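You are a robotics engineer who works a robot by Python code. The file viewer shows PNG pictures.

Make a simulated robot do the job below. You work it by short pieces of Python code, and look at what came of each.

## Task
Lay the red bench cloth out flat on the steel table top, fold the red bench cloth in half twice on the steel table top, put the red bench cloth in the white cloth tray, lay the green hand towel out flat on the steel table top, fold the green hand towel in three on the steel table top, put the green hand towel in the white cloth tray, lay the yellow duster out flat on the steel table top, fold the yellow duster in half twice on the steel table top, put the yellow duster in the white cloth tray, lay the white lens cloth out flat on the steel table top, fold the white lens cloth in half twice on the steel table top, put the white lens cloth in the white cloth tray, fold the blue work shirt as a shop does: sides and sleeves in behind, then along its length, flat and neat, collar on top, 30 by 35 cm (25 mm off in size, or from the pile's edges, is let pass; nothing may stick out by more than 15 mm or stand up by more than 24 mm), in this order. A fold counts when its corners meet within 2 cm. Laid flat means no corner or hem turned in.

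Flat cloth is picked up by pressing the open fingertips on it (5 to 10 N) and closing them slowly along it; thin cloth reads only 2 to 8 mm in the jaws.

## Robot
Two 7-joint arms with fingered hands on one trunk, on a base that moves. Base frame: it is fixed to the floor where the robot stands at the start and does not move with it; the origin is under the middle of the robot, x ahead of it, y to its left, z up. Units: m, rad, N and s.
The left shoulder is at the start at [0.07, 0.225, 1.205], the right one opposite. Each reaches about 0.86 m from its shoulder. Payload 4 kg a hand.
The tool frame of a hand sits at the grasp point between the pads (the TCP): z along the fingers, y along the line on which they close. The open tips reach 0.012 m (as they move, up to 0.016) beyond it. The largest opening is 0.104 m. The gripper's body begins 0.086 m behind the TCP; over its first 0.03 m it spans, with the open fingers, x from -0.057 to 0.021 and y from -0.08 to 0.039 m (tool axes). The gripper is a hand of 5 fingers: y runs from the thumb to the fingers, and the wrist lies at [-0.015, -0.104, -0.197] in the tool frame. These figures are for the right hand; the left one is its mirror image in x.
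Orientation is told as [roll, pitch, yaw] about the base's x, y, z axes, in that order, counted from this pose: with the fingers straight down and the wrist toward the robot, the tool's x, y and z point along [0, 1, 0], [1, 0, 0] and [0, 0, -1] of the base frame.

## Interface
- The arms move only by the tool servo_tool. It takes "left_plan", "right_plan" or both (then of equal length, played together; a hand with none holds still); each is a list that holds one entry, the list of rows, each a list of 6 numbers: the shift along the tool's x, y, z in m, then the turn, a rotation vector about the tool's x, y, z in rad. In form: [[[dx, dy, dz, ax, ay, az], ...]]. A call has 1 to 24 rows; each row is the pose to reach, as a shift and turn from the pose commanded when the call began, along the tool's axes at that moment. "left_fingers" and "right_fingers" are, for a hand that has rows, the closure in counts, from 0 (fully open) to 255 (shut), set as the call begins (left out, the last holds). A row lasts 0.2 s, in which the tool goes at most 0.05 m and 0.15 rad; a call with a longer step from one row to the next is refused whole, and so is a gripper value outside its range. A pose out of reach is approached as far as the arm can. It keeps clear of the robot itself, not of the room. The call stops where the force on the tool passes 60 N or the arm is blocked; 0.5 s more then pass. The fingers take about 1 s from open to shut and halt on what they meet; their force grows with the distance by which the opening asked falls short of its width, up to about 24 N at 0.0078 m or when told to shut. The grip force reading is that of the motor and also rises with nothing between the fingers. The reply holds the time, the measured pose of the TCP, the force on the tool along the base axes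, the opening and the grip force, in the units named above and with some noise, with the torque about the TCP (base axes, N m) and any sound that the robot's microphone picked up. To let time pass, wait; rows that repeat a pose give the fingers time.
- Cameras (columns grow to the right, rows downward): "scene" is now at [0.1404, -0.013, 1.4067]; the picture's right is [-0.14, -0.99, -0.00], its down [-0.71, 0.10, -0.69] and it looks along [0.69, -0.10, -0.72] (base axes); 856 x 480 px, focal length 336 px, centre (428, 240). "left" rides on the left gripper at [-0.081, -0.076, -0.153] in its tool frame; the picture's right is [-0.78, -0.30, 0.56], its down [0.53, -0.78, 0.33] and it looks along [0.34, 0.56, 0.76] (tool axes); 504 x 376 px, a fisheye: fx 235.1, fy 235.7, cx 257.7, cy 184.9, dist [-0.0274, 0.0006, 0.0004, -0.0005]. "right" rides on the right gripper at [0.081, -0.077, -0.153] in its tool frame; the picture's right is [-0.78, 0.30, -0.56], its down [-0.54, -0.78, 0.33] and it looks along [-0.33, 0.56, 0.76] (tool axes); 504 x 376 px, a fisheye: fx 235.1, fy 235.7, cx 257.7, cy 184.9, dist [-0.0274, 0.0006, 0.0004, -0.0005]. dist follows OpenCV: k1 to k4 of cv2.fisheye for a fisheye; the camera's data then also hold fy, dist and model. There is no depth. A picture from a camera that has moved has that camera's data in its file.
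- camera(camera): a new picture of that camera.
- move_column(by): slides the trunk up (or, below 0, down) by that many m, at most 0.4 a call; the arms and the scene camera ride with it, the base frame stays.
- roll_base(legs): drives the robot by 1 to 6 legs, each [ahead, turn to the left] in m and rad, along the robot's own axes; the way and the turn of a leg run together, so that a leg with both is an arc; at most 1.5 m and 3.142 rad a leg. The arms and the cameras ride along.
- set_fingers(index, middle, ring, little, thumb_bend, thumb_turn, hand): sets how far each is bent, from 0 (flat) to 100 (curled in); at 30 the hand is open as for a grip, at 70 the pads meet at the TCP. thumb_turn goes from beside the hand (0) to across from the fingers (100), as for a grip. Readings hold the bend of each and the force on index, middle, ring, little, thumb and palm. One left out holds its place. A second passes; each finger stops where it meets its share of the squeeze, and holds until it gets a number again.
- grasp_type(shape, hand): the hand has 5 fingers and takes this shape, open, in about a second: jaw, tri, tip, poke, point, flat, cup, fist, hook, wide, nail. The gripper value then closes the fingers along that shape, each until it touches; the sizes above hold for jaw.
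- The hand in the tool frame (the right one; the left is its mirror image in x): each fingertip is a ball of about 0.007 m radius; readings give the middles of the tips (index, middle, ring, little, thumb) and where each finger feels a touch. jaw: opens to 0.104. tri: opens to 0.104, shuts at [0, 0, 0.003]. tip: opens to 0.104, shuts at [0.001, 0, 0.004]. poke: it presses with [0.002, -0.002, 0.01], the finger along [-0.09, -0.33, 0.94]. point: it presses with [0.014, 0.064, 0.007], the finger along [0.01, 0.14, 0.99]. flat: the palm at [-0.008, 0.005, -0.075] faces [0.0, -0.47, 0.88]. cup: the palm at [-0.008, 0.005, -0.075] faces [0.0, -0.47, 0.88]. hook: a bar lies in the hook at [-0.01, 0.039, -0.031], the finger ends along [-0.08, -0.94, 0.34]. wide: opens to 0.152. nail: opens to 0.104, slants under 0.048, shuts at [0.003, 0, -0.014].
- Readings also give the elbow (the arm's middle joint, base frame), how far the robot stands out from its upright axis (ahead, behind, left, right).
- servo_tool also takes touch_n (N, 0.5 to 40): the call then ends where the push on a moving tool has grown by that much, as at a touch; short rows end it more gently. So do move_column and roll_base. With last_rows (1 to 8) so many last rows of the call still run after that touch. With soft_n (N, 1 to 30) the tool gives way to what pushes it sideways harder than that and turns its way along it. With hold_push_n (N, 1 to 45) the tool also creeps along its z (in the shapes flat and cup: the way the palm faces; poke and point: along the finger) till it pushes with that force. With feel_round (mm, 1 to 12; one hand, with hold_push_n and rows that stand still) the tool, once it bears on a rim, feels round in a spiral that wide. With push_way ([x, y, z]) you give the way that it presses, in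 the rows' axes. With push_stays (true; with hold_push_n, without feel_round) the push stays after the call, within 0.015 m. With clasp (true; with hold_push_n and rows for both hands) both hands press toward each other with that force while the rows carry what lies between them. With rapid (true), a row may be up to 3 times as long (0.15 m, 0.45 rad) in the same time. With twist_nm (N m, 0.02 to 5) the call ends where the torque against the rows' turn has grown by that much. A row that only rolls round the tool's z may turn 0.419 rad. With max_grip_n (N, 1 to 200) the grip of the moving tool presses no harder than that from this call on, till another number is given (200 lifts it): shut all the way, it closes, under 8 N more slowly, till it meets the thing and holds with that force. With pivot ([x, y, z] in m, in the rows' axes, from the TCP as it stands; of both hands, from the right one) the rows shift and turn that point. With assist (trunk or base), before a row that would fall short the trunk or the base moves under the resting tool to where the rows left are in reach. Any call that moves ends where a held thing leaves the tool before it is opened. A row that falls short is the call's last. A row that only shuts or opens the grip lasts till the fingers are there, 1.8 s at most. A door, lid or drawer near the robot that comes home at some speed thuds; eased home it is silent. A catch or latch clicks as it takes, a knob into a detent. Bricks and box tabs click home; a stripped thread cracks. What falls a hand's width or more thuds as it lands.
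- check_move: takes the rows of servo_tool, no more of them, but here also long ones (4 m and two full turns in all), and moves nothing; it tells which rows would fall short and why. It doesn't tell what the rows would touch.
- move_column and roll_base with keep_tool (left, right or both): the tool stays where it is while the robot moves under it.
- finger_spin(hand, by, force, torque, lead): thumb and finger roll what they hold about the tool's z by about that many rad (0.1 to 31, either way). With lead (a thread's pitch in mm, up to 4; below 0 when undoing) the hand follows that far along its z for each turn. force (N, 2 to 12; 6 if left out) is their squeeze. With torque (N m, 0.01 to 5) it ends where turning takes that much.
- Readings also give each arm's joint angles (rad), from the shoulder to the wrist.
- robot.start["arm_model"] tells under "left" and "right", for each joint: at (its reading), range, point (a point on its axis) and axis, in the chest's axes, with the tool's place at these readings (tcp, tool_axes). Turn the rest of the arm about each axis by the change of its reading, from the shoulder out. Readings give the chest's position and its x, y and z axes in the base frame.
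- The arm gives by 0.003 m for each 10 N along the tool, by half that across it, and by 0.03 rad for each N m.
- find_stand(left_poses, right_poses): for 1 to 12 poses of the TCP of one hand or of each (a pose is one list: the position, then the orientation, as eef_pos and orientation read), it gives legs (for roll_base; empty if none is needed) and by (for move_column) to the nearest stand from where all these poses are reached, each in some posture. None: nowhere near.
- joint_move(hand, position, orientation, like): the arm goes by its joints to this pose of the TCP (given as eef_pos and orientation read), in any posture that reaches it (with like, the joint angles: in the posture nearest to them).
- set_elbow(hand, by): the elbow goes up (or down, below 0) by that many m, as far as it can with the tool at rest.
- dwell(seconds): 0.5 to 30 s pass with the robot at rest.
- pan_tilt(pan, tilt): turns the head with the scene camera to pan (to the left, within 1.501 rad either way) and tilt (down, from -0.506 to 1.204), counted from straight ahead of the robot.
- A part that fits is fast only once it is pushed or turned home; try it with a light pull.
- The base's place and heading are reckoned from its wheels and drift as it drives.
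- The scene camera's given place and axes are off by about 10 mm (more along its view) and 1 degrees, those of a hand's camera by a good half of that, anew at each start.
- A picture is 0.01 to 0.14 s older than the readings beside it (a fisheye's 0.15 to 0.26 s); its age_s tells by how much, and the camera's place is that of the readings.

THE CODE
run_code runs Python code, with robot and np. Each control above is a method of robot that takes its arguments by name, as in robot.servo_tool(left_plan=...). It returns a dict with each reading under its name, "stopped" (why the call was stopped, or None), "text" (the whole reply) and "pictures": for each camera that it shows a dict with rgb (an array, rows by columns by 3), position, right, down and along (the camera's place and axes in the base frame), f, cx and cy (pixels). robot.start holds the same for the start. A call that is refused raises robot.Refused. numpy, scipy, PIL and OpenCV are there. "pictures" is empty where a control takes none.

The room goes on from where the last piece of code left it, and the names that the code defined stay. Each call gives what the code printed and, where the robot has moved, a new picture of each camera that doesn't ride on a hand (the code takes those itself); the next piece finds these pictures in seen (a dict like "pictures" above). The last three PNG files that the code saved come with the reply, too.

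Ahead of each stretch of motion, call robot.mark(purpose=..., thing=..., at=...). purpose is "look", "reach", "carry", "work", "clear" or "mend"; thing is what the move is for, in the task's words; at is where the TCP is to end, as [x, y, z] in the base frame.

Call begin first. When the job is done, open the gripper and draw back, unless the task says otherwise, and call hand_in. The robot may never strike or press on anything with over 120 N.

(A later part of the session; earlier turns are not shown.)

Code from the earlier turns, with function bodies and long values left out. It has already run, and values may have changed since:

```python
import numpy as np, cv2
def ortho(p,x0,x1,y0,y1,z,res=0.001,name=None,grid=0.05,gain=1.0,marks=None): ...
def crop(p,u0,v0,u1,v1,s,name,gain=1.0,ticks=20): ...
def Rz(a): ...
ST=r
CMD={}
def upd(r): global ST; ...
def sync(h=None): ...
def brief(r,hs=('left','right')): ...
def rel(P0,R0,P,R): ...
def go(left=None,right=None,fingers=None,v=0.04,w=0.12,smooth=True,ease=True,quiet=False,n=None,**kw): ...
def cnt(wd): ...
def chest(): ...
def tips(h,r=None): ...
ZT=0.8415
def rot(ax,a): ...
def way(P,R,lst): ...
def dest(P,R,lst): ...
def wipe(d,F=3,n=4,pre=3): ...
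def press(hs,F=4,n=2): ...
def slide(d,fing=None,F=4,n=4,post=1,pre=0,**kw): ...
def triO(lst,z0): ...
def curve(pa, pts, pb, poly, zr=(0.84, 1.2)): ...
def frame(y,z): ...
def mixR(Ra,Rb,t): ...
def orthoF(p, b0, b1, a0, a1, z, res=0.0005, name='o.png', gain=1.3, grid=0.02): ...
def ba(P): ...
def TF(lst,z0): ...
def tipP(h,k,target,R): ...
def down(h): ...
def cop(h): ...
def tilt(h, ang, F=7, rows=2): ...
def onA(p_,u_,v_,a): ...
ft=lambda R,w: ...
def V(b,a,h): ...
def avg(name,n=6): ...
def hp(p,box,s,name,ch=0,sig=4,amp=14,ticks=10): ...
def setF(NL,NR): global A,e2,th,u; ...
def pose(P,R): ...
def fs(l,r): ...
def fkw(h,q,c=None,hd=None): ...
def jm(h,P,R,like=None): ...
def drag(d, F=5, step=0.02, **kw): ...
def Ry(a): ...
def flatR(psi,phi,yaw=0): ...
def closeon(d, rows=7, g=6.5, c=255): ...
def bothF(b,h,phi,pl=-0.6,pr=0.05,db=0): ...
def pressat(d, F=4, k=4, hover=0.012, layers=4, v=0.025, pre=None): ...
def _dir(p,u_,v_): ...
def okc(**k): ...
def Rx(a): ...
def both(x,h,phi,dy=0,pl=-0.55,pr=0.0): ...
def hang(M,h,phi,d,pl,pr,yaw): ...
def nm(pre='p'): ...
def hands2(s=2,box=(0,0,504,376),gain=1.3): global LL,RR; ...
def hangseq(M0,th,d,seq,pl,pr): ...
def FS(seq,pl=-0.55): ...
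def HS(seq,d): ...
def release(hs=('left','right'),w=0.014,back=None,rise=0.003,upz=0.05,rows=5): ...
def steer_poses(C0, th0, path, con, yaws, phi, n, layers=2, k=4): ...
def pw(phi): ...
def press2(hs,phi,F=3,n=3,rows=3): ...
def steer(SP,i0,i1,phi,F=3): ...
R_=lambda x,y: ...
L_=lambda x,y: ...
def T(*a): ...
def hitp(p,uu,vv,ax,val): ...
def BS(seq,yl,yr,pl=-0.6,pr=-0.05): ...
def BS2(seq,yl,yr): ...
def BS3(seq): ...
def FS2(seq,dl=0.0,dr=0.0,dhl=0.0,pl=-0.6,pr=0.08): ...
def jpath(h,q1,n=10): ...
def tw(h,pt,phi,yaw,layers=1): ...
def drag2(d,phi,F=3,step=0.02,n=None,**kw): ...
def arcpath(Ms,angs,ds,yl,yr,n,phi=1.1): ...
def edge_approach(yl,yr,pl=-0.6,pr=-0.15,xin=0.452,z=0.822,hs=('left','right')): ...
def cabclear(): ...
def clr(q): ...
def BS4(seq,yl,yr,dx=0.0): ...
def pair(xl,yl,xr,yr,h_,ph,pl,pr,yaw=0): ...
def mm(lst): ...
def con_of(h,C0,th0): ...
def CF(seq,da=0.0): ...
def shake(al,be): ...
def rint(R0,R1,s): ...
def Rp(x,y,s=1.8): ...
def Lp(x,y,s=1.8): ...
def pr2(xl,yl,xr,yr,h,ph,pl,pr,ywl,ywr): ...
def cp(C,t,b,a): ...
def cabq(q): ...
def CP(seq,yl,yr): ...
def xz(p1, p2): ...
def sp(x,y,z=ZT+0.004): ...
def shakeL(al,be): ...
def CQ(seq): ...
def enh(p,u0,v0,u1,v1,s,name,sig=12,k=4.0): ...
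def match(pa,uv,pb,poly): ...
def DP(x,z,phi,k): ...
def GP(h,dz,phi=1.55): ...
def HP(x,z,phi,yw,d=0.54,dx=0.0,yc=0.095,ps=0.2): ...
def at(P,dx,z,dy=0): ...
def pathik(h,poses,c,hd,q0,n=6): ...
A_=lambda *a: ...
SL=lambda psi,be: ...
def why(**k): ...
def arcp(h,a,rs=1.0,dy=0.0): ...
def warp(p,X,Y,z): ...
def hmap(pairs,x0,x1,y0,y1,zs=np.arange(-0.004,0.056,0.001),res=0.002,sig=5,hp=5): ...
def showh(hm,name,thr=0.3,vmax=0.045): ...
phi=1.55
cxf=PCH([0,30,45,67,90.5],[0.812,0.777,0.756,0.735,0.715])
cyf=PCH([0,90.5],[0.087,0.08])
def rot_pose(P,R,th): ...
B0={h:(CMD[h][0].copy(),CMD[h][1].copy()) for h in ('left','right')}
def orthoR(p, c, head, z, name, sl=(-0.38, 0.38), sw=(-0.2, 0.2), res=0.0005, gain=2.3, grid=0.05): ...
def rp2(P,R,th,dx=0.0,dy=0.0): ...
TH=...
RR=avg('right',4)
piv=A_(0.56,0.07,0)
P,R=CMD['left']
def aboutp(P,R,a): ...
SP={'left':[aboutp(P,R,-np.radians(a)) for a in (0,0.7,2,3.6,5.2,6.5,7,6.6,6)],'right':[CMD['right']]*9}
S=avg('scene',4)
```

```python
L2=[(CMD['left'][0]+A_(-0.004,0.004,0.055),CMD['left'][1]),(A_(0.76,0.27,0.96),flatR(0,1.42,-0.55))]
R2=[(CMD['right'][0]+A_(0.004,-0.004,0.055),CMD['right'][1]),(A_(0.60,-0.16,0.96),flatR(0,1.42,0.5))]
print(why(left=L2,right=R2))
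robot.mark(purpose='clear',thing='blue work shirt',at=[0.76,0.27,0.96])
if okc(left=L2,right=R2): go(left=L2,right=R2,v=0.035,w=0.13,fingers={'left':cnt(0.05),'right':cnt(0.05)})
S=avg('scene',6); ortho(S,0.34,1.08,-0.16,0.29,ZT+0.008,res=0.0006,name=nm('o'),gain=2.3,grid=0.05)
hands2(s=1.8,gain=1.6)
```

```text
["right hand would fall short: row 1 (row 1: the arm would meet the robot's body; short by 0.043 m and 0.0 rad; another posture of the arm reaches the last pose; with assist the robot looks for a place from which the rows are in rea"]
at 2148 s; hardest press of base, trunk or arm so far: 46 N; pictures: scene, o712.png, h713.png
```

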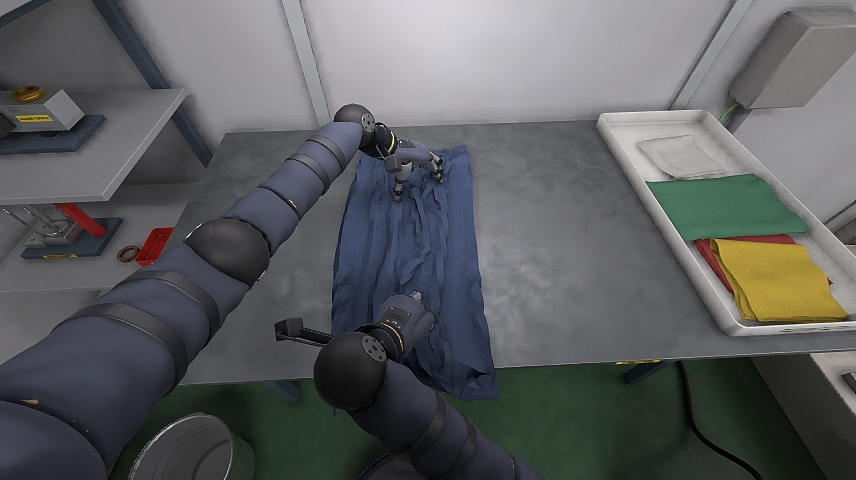

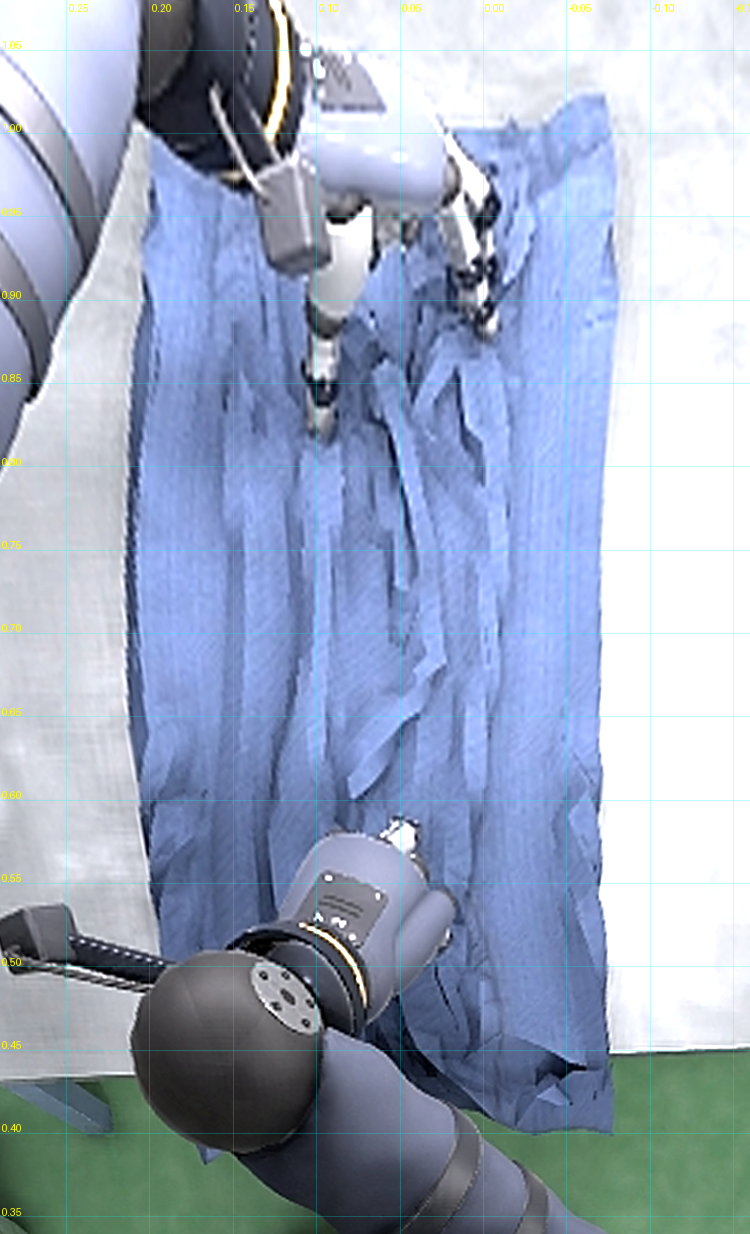

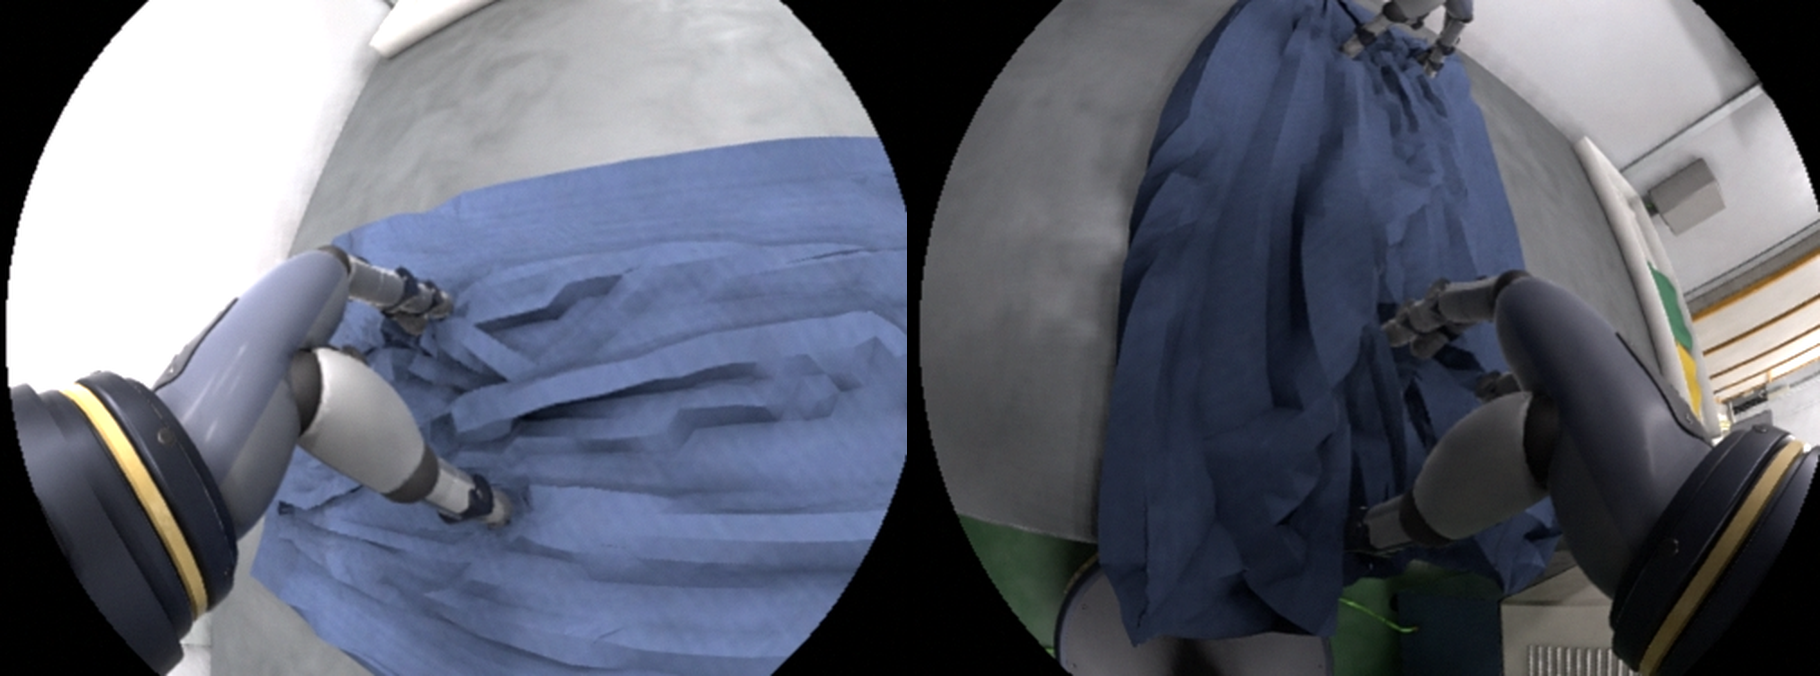

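```python
r=upd(robot.move_column(by=0.05)); sync(); brief(r)
L2=[(A_(0.80,0.17,0.945),flatR(0,1.46,-0.75)),(A_(0.76,0.27,0.96),flatR(0,1.42,-0.55))]
R2=[(A_(0.545,-0.02,0.92),flatR(0,1.46,0.1)),(A_(0.60,-0.16,0.96),flatR(0,1.42,0.5))]
print(why(left=L2,right=R2))
if okc(left=L2,right=R2): go(left=L2,right=R2,v=0.035,w=0.13,fingers={'left':cnt(0.05),'right':cnt(0.05)})
S=avg('scene',6); ortho(S,0.34,1.08,-0.16,0.29,ZT+0.008,res=0.0006,name=nm('o'),gain=2.3,grid=0.05)
hands2(s=1.8,gain=1.6)
```

```text
left p [0.8548, 0.0508, 0.8743] o [-0.004, -0.045, -1.019] F [0.0, -0.7, -0.3] w 0.096 gf 0.0 ff [0.0, 0.0, 0.0, 0.1, 0.0, 0.0] el [0.5168, 0.2703, 1.0788]
right p [0.4989, 0.0774, 0.8706] o [-0.014, -0.046, -0.373] F [0.3, -0.4, 0.5] w 0.0918 gf 0.1 ff [0.0, 0.1, 0.1, 0.1, 0.0, 0.1] el [0.2472, -0.1215, 0.9067]
t 2148.9 stopped the arm was blocked (trunk on the other arm, right, 1.05 m up); the commanded pose is now the measured one 
[]
left p [0.7574, 0.2703, 0.9594] o [0.001, -0.154, -0.551] F [1.2, -0.1, 0.2] w 0.0497 gf 0.0 ff [0.0, 0.1, 0.0, 0.0, 0.0, 0.1] el [0.3893, 0.4843, 1.0464]
right p [0.5989, -0.1623, 0.9586] o [-0.004, -0.149, 0.505] F [-0.1, 0.2, -0.4] w 0.0495 gf 0.0 ff [0.0, 0.0, 0.0, 0.0, 0.1, 0.0] el [0.2784, -0.4164, 0.9922]
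t 2153.2 stopped None
at 2153 s; hardest press of base, trunk or arm so far: 46 N; pictures: scene, o714.png, h715.png
```

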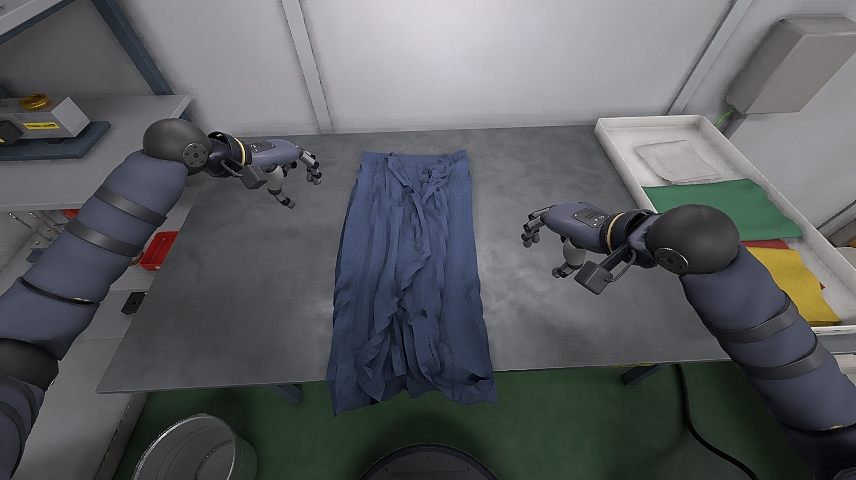

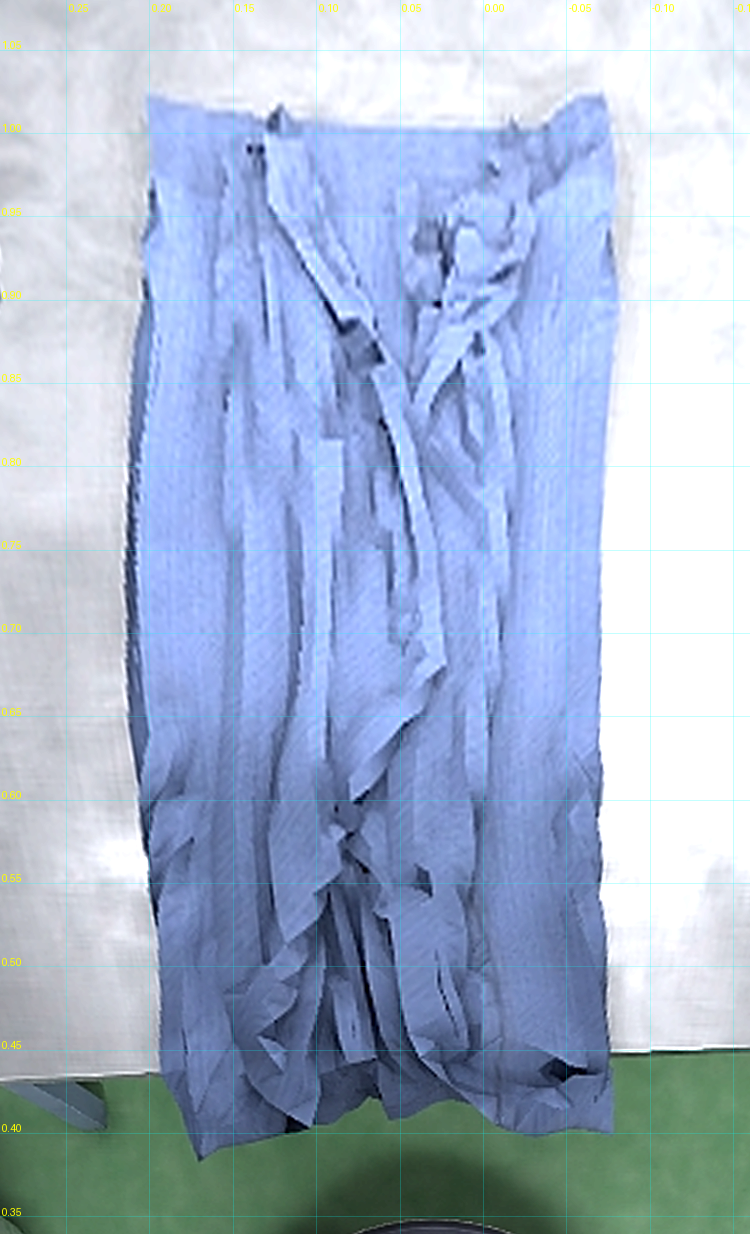

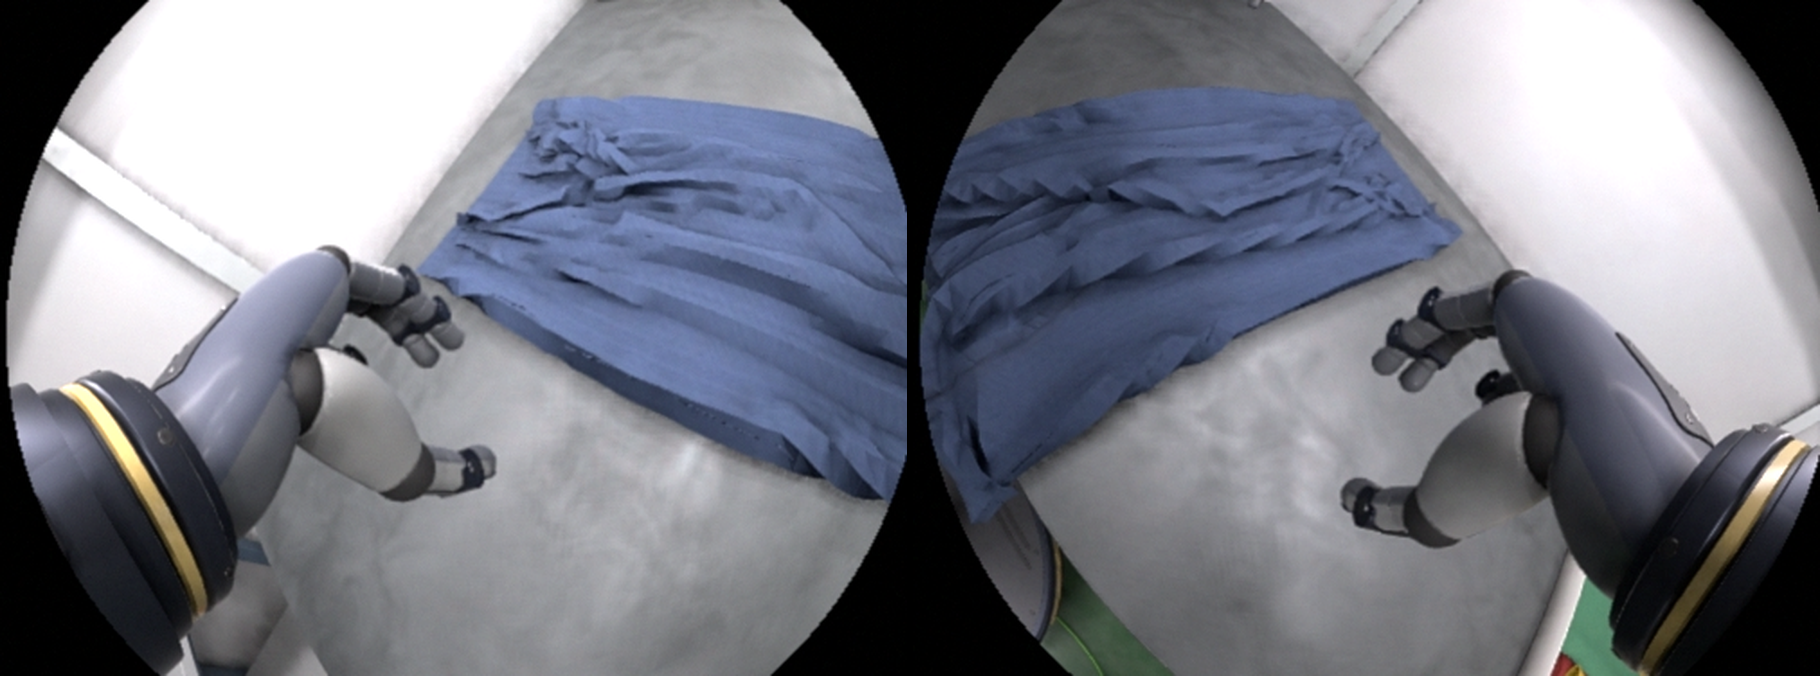

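```python
print(ST['hardest press of base, trunk or arm so far'],ST['stops so far'],chest())
phi=1.55; RLs=flatR(0,phi,-0.4); RRs=flatR(0,phi,0.4)
PLs=A_(0.62,0.166,ZT+0.022); PRs=A_(0.62,-0.033,ZT+0.022)
L2=[(PLs+A_(0.015,0.015,0.045),RLs),(PLs,RLs)]; R2=[(PRs+A_(0,-0.015,0.045),RRs),(PRs,RRs)]
print(why(left=L2,right=R2))
robot.mark(purpose='work',thing='blue work shirt (smooth it to its width)',at=[0.62,0.18,0.855])
if okc(left=L2,right=R2):
    go(left=L2,right=R2,v=0.035,fingers={'left':cnt(0.09),'right':cnt(0.09)})
    press2(('left','right'),phi,F=5,n=3,rows=4); print(tips('left'),tips('right'))
    drag2({'left':(A_(0,0.016,0),0.0),'right':(A_(0,-0.011,0),0.0)},phi,F=5,n=5)
S=avg('scene',6); ortho(S,0.34,1.08,-0.16,0.29,ZT+0.008,res=0.0006,name=nm('o'),gain=2.3,grid=0.05)
hands2(s=1.8,gain=1.6)
```

```text
46 N 10, the hardest at 80 N (array([0.1546, 0.0366, 1.2257]), -0.005)
[]
left p [0.6193, 0.1658, 0.866] o [-0.003, -0.022, -0.4] F [-0.3, 0.4, 0.1] w 0.0918 gf 0.1 ff [0.1, 0.1, 0.1, 0.0, 0.0, 0.0] el [0.3376, 0.4599, 0.9852]
right p [0.6207, -0.035, 0.8653] o [-0.001, -0.023, 0.403] F [0.0, 0.3, -0.1] w 0.0901 gf 0.0 ff [0.1, 0.0, 0.0, 0.0, 0.1, 0.0] el [0.3393, -0.3055, 0.9386]
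t 2156.0 stopped None 
press [([0.619, 0.1675, 0.8575], [1.0, -0.1, 2.0], [0.1, 0.0, 0.1, 0.0, 0.0, 0.0]), ([0.6218, -0.0354, 0.8577], [0.1, -0.4, 0.8], [0.1, 0.0, 0.0, 0.0, 0.0, 0.0])]
press [([0.6191, 0.167, 0.8555], [0.2, 0.0, 3.6], [0.0, 0.1, 0.0, 0.0, 0.1, 0.0]), ([0.6206, -0.0348, 0.8554], [-0.5, -0.3, 4.2], [0.0, 0.0, 0.1, 0.1, 0.0, 0.0])]
[[0.6638 0.1383 0.8529]
 [0.6699 0.1547 0.8519]
 [0.6217 0.1936 0.9122]
 [0.6242 0.2036 0.9175]
 [0.5708 0.1883 0.8527]] [[ 0.665  -0.0062  0.8526]
 [ 0.6716 -0.0226  0.8529]
 [ 0.6228 -0.0615  0.9102]
 [ 0.6255 -0.0716  0.9165]
 [ 0.572  -0.056   0.8507]]
left p [0.6181, 0.1821, 0.8568] o [-0.004, -0.02, -0.402] F [-0.9, -1.8, 6.2] w 0.0881 gf 2.7 ff [0.0, 0.1, 0.0, 0.1, 0.1, 0.0] el [0.3267, 0.471, 0.9887]
right p [0.6196, -0.0454, 0.8554] o [0.002, -0.021, 0.401] F [-0.8, 0.6, 6.2] w 0.0922 gf 6.0 ff [0.0, 0.0, 0.0, 0.1, 0.0, 0.0] el [0.3276, -0.3164, 0.9384]
t 2160.1 stopped None
at 2162 s; hardest press of base, trunk or arm so far: 46 N; pictures: scene, o716.png, h717.png
```

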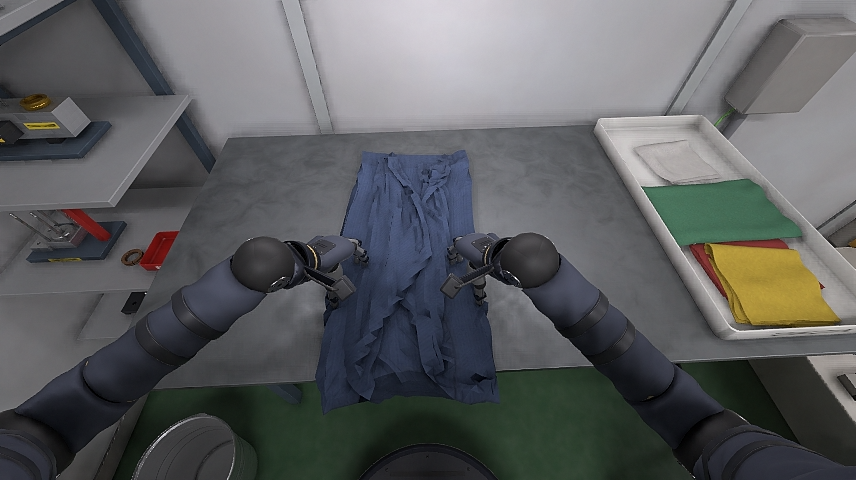

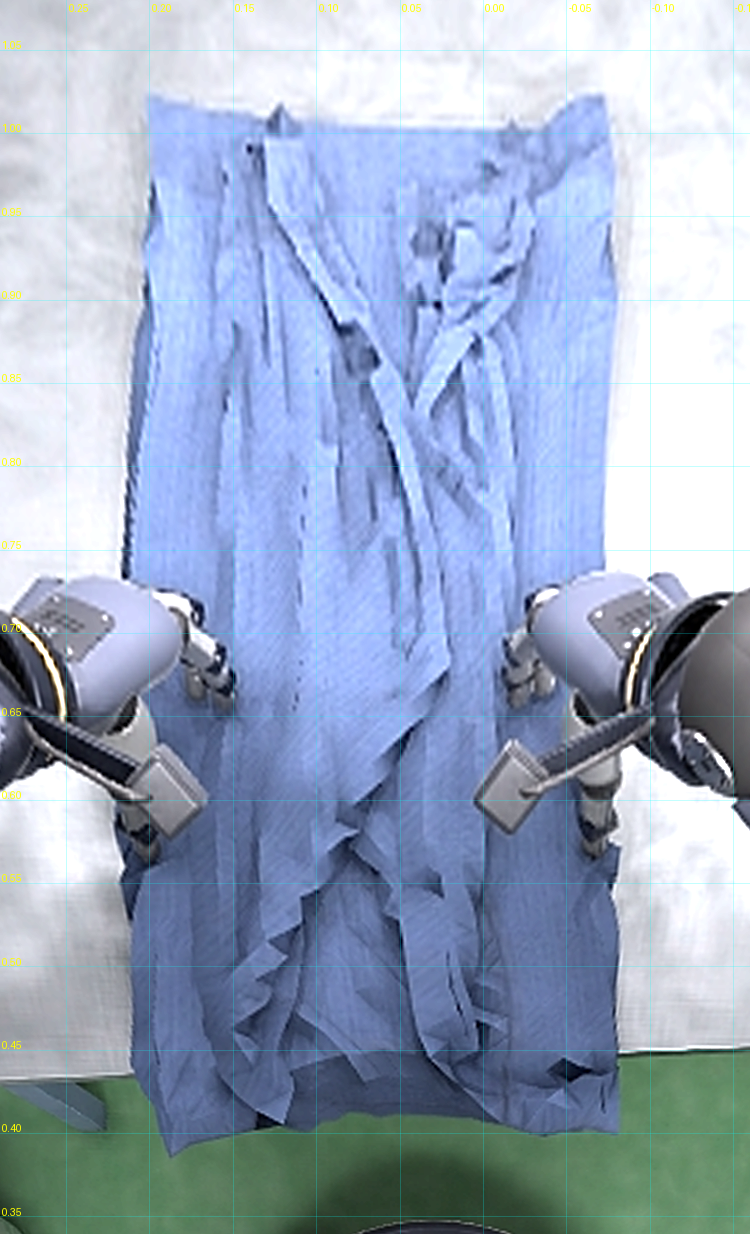

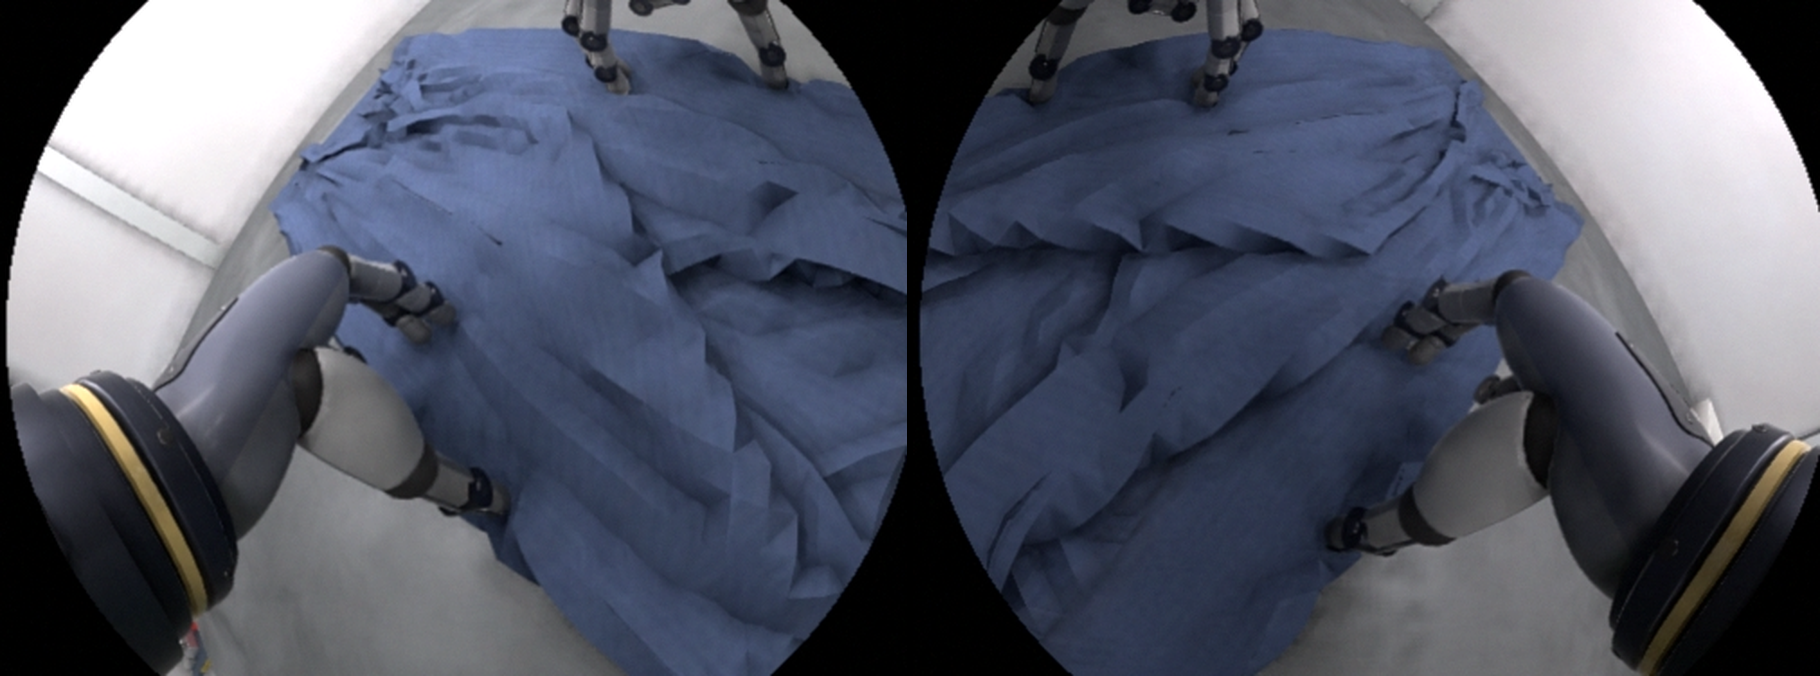

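```python
robot.mark(purpose='reach',thing='blue work shirt (shoulders)',at=[0.425,0.168,0.851])
L2=[(CMD['left'][0]+A_(-0.004,0.0,0.05),CMD['left'][1]),(A_(0.57,0.19,0.95),flatR(-0.2,1.15,-0.25))]
R2=[(CMD['right'][0]+A_(-0.004,0.0,0.05),CMD['right'][1]),(A_(0.57,-0.055,0.95),flatR(0.2,1.15,0.25))]
if okc(left=L2,right=R2):
    go(left=L2,right=R2,v=0.035)
    r=upd(robot.roll_base(legs=[[-0.115,0.0]])); sync(); print(chest())
    W=[HP(0.385,0.925,0.6,0.1,d=0.225,yc=0.068,ps=0.36),HP(0.345,0.86,0.3,0,d=0.22,yc=0.068,ps=0.42),HP(0.345,0.82,0.2,0,d=0.22,yc=0.068,ps=0.42)]
    L2=[w[0] for w in W]; R2=[w[1] for w in W]; print(why(left=L2,right=R2))
    if okc(left=L2,right=R2): go(left=L2,right=R2,v=0.035)
print(cabclear())
S=avg('scene',6); ortho(S,0.34,1.08,-0.16,0.29,ZT+0.0,res=0.0006,name=nm('o'),gain=2.3,grid=0.05)
hands2(s=1.8,gain=1.8)
```

```text
left p [0.5703, 0.1902, 0.9451] o [-0.196, -0.422, -0.251] F [-0.5, -0.3, 0.9] w 0.0903 gf 0.0 ff [0.0, 0.0, 0.0, 0.0, 0.0, 0.0] el [0.2182, 0.5145, 1.0136]
right p [0.5712, -0.0563, 0.9484] o [0.19, -0.419, 0.257] F [-0.2, 0.0, 0.8] w 0.093 gf 0.1 ff [0.1, 0.0, 0.0, 0.0, 0.1, 0.0] el [0.2258, -0.3513, 0.9393]
t 2164.3 stopped None 
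(array([0.038 , 0.0364, 1.2265]), 0.003)
[]
left p [0.3451, 0.1792, 0.8203] o [-0.412, -1.374, -0.005] F [0.0, -0.5, 0.1] w 0.0903 gf 0.1 ff [0.1, 0.1, 0.0, 0.0, 0.0, 0.0] el [-0.0775, 0.3122, 0.9569]
right p [0.3447, -0.0415, 0.8216] o [0.425, -1.373, -0.008] F [0.5, -1.0, 0.2] w 0.0926 gf 0.0 ff [0.0, 0.1, 0.0, 0.0, 0.2, 0.0] el [-0.0748, -0.2083, 0.9496]
t 2168.8 stopped None 
0.334
at 2169 s; hardest press of base, trunk or arm so far: 46 N; pictures: scene, o718.png, h719.png
```

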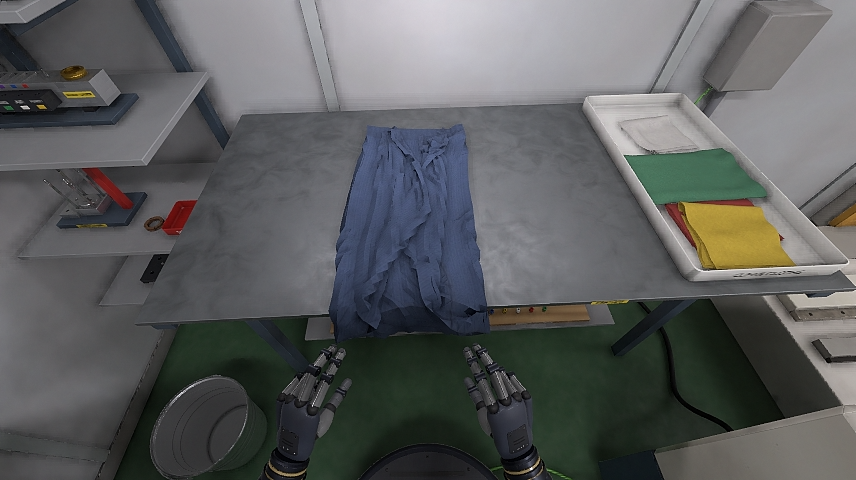

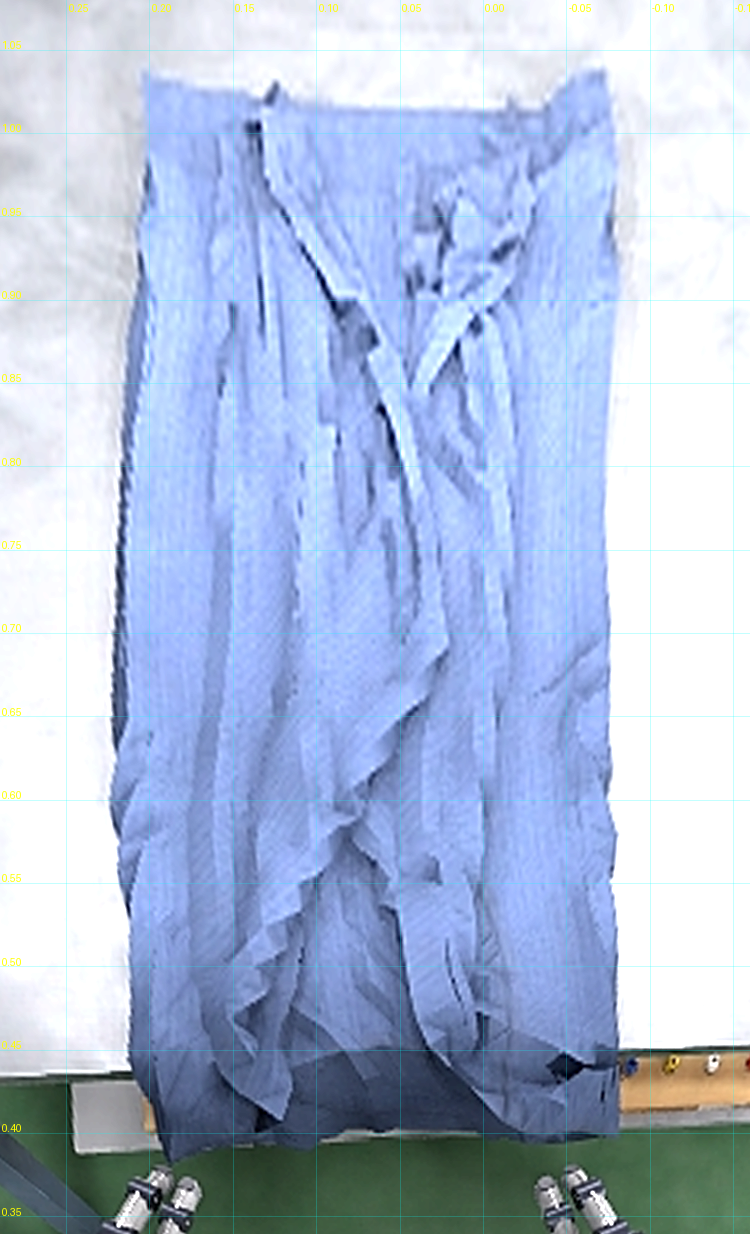

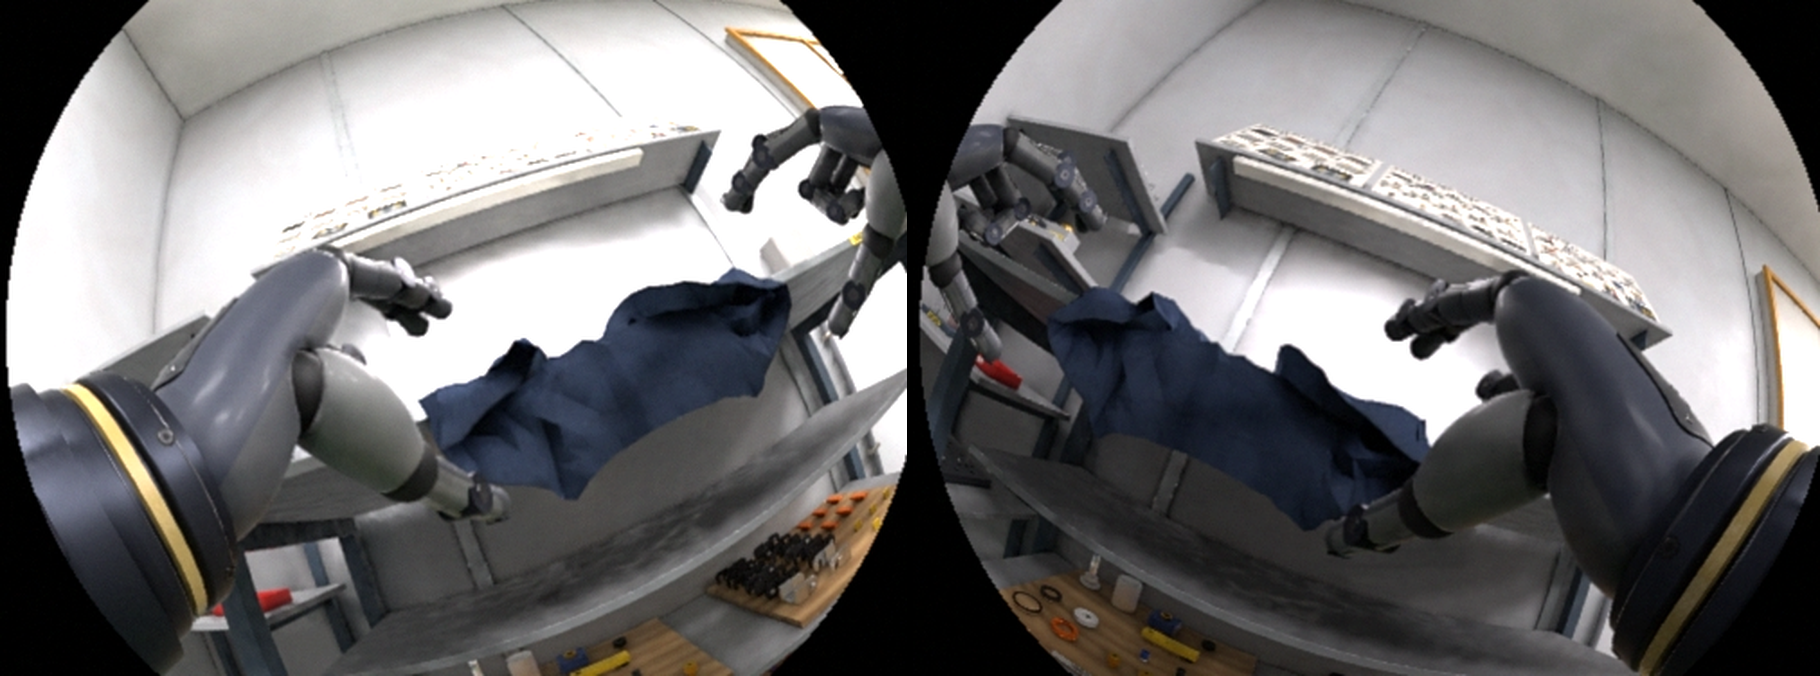

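```python
import inspect
print(brief(ST) if False else '')
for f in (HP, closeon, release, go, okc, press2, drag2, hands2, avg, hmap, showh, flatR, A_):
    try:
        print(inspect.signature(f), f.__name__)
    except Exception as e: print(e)
S=avg('scene',3)
from PIL import Image
Image.fromarray(np.clip(S['rgb'].astype(float)*1.0,0,255).astype(np.uint8)).resize((1712,960)).save(nm('c'))
hands2(s=1.8,gain=1.6)
```

```text

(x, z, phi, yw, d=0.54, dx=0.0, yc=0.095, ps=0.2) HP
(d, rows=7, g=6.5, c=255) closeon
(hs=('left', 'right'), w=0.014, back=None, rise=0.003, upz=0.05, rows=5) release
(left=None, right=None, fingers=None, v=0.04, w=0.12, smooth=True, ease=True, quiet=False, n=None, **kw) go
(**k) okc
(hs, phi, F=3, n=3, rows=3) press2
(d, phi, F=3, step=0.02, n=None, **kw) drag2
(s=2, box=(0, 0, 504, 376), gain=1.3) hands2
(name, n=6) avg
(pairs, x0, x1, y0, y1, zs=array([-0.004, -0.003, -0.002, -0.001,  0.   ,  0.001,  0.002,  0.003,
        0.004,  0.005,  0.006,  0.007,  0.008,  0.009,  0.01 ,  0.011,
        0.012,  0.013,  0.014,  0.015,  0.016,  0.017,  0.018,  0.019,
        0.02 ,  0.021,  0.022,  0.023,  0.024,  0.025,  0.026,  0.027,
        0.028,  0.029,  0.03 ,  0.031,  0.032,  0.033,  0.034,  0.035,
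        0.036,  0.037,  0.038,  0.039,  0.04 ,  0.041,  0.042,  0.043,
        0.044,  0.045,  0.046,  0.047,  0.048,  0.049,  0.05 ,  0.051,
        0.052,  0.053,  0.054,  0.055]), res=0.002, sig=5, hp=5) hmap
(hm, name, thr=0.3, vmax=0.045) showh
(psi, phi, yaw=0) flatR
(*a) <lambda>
at 2169 s; hardest press of base, trunk or arm so far: 46 N; pictures: c720.png, h721.png
```

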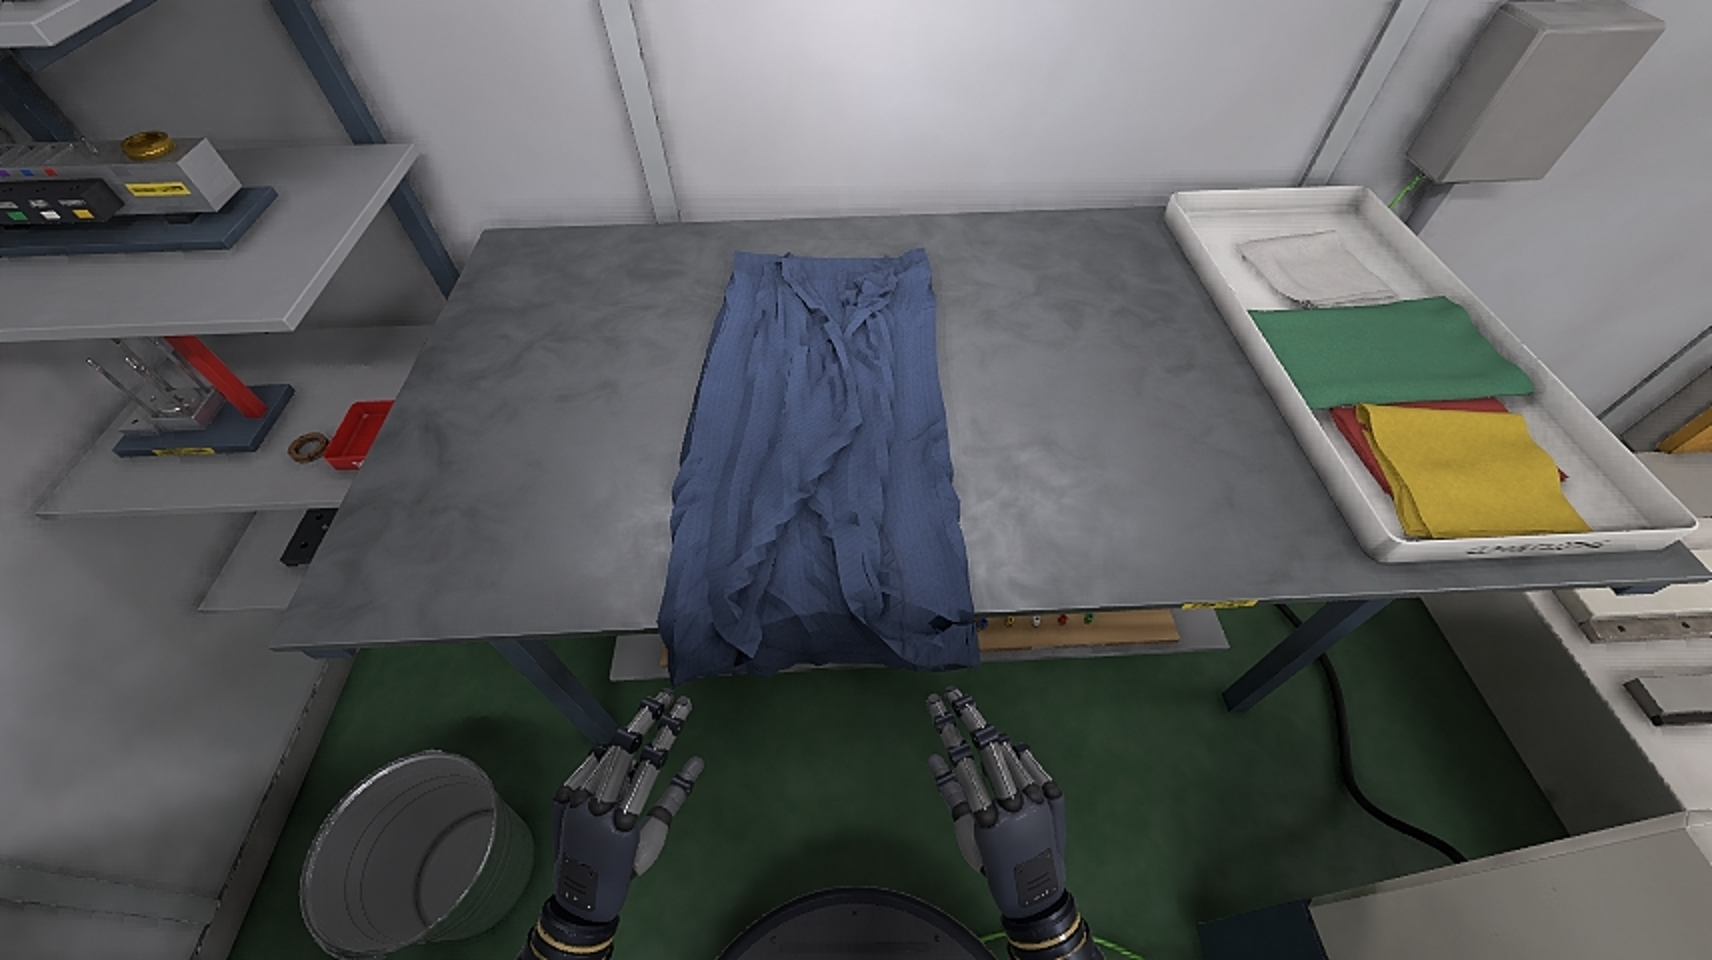

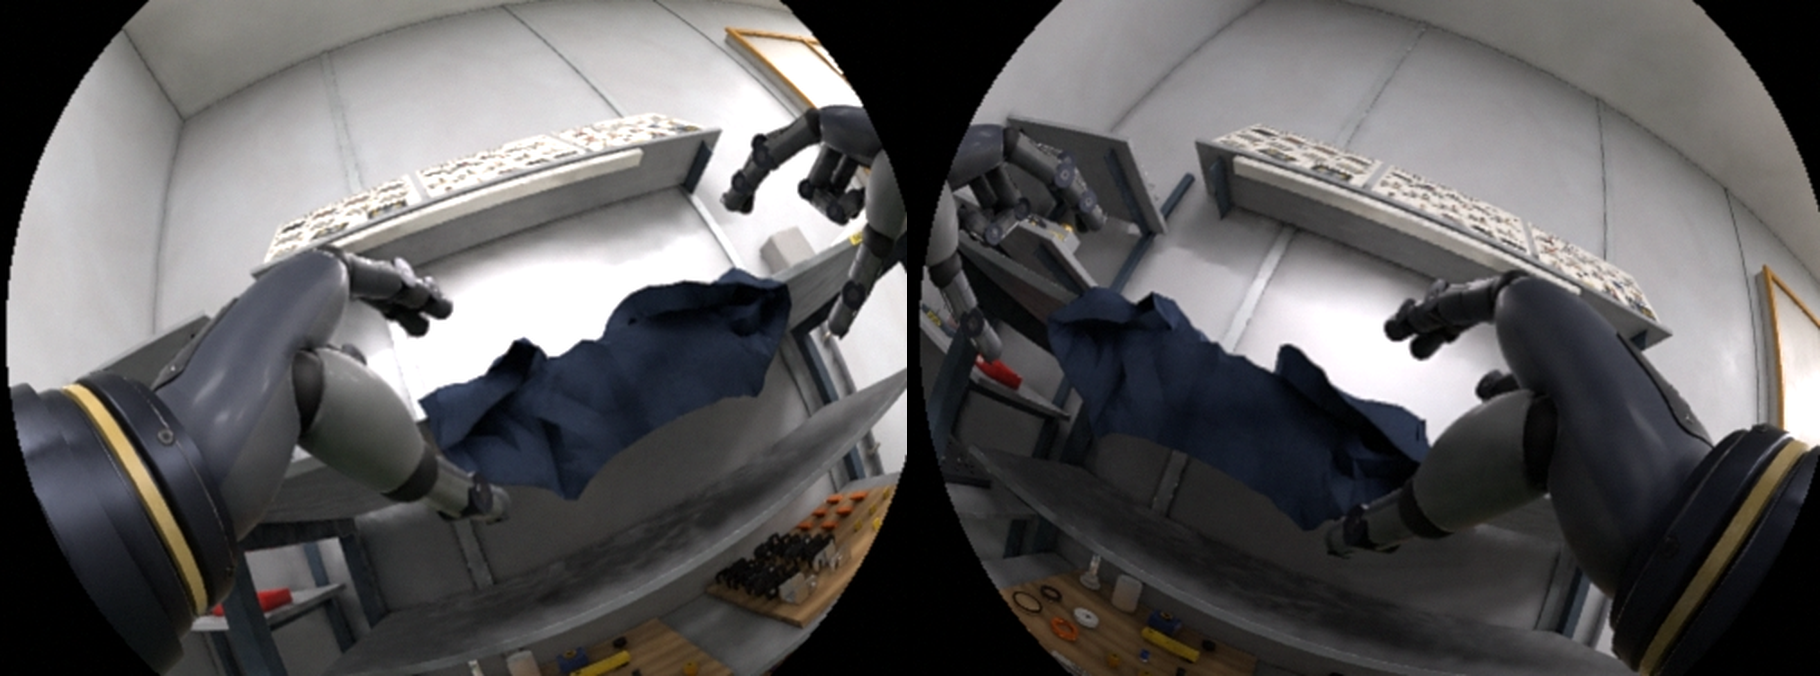

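```python
LL=avg('left',4); RR=avg('right',4)
print(T((LL,319,277),(RR,103.9,241)))
print(T((LL,420.5,220),(RR,222.8,293)))
crop(LL,210,140,460,300,5,nm('c'),gain=3.0)
crop(RR,60,140,310,310,5,nm('c'),gain=3.0)
crop(S,310,270,510,360,7,nm('c'),gain=2.0)
print(tips('left'));print(tips('right'))
```

```text
[0.4359 0.1342 0.7516] [0.0028, 0.0028]
[0.4359 0.1342 0.7516]
[ 0.4442 -0.0305  0.7561] [0.0033, 0.0033]
[ 0.4442 -0.0305  0.7561]
[[0.3551 0.1694 0.8712]
 [0.3619 0.1848 0.8696]
 [0.3039 0.2248 0.8213]
 [0.3031 0.2367 0.8204]
 [0.3376 0.1769 0.7679]]
[[ 0.3549 -0.0303  0.8728]
 [ 0.362  -0.0481  0.8711]
 [ 0.3037 -0.0869  0.8224]
 [ 0.3017 -0.0998  0.8221]
 [ 0.3369 -0.0402  0.7696]]
at 2169 s; hardest press of base, trunk or arm so far: 46 N; pictures: c722.png, c723.png, c724.png
```

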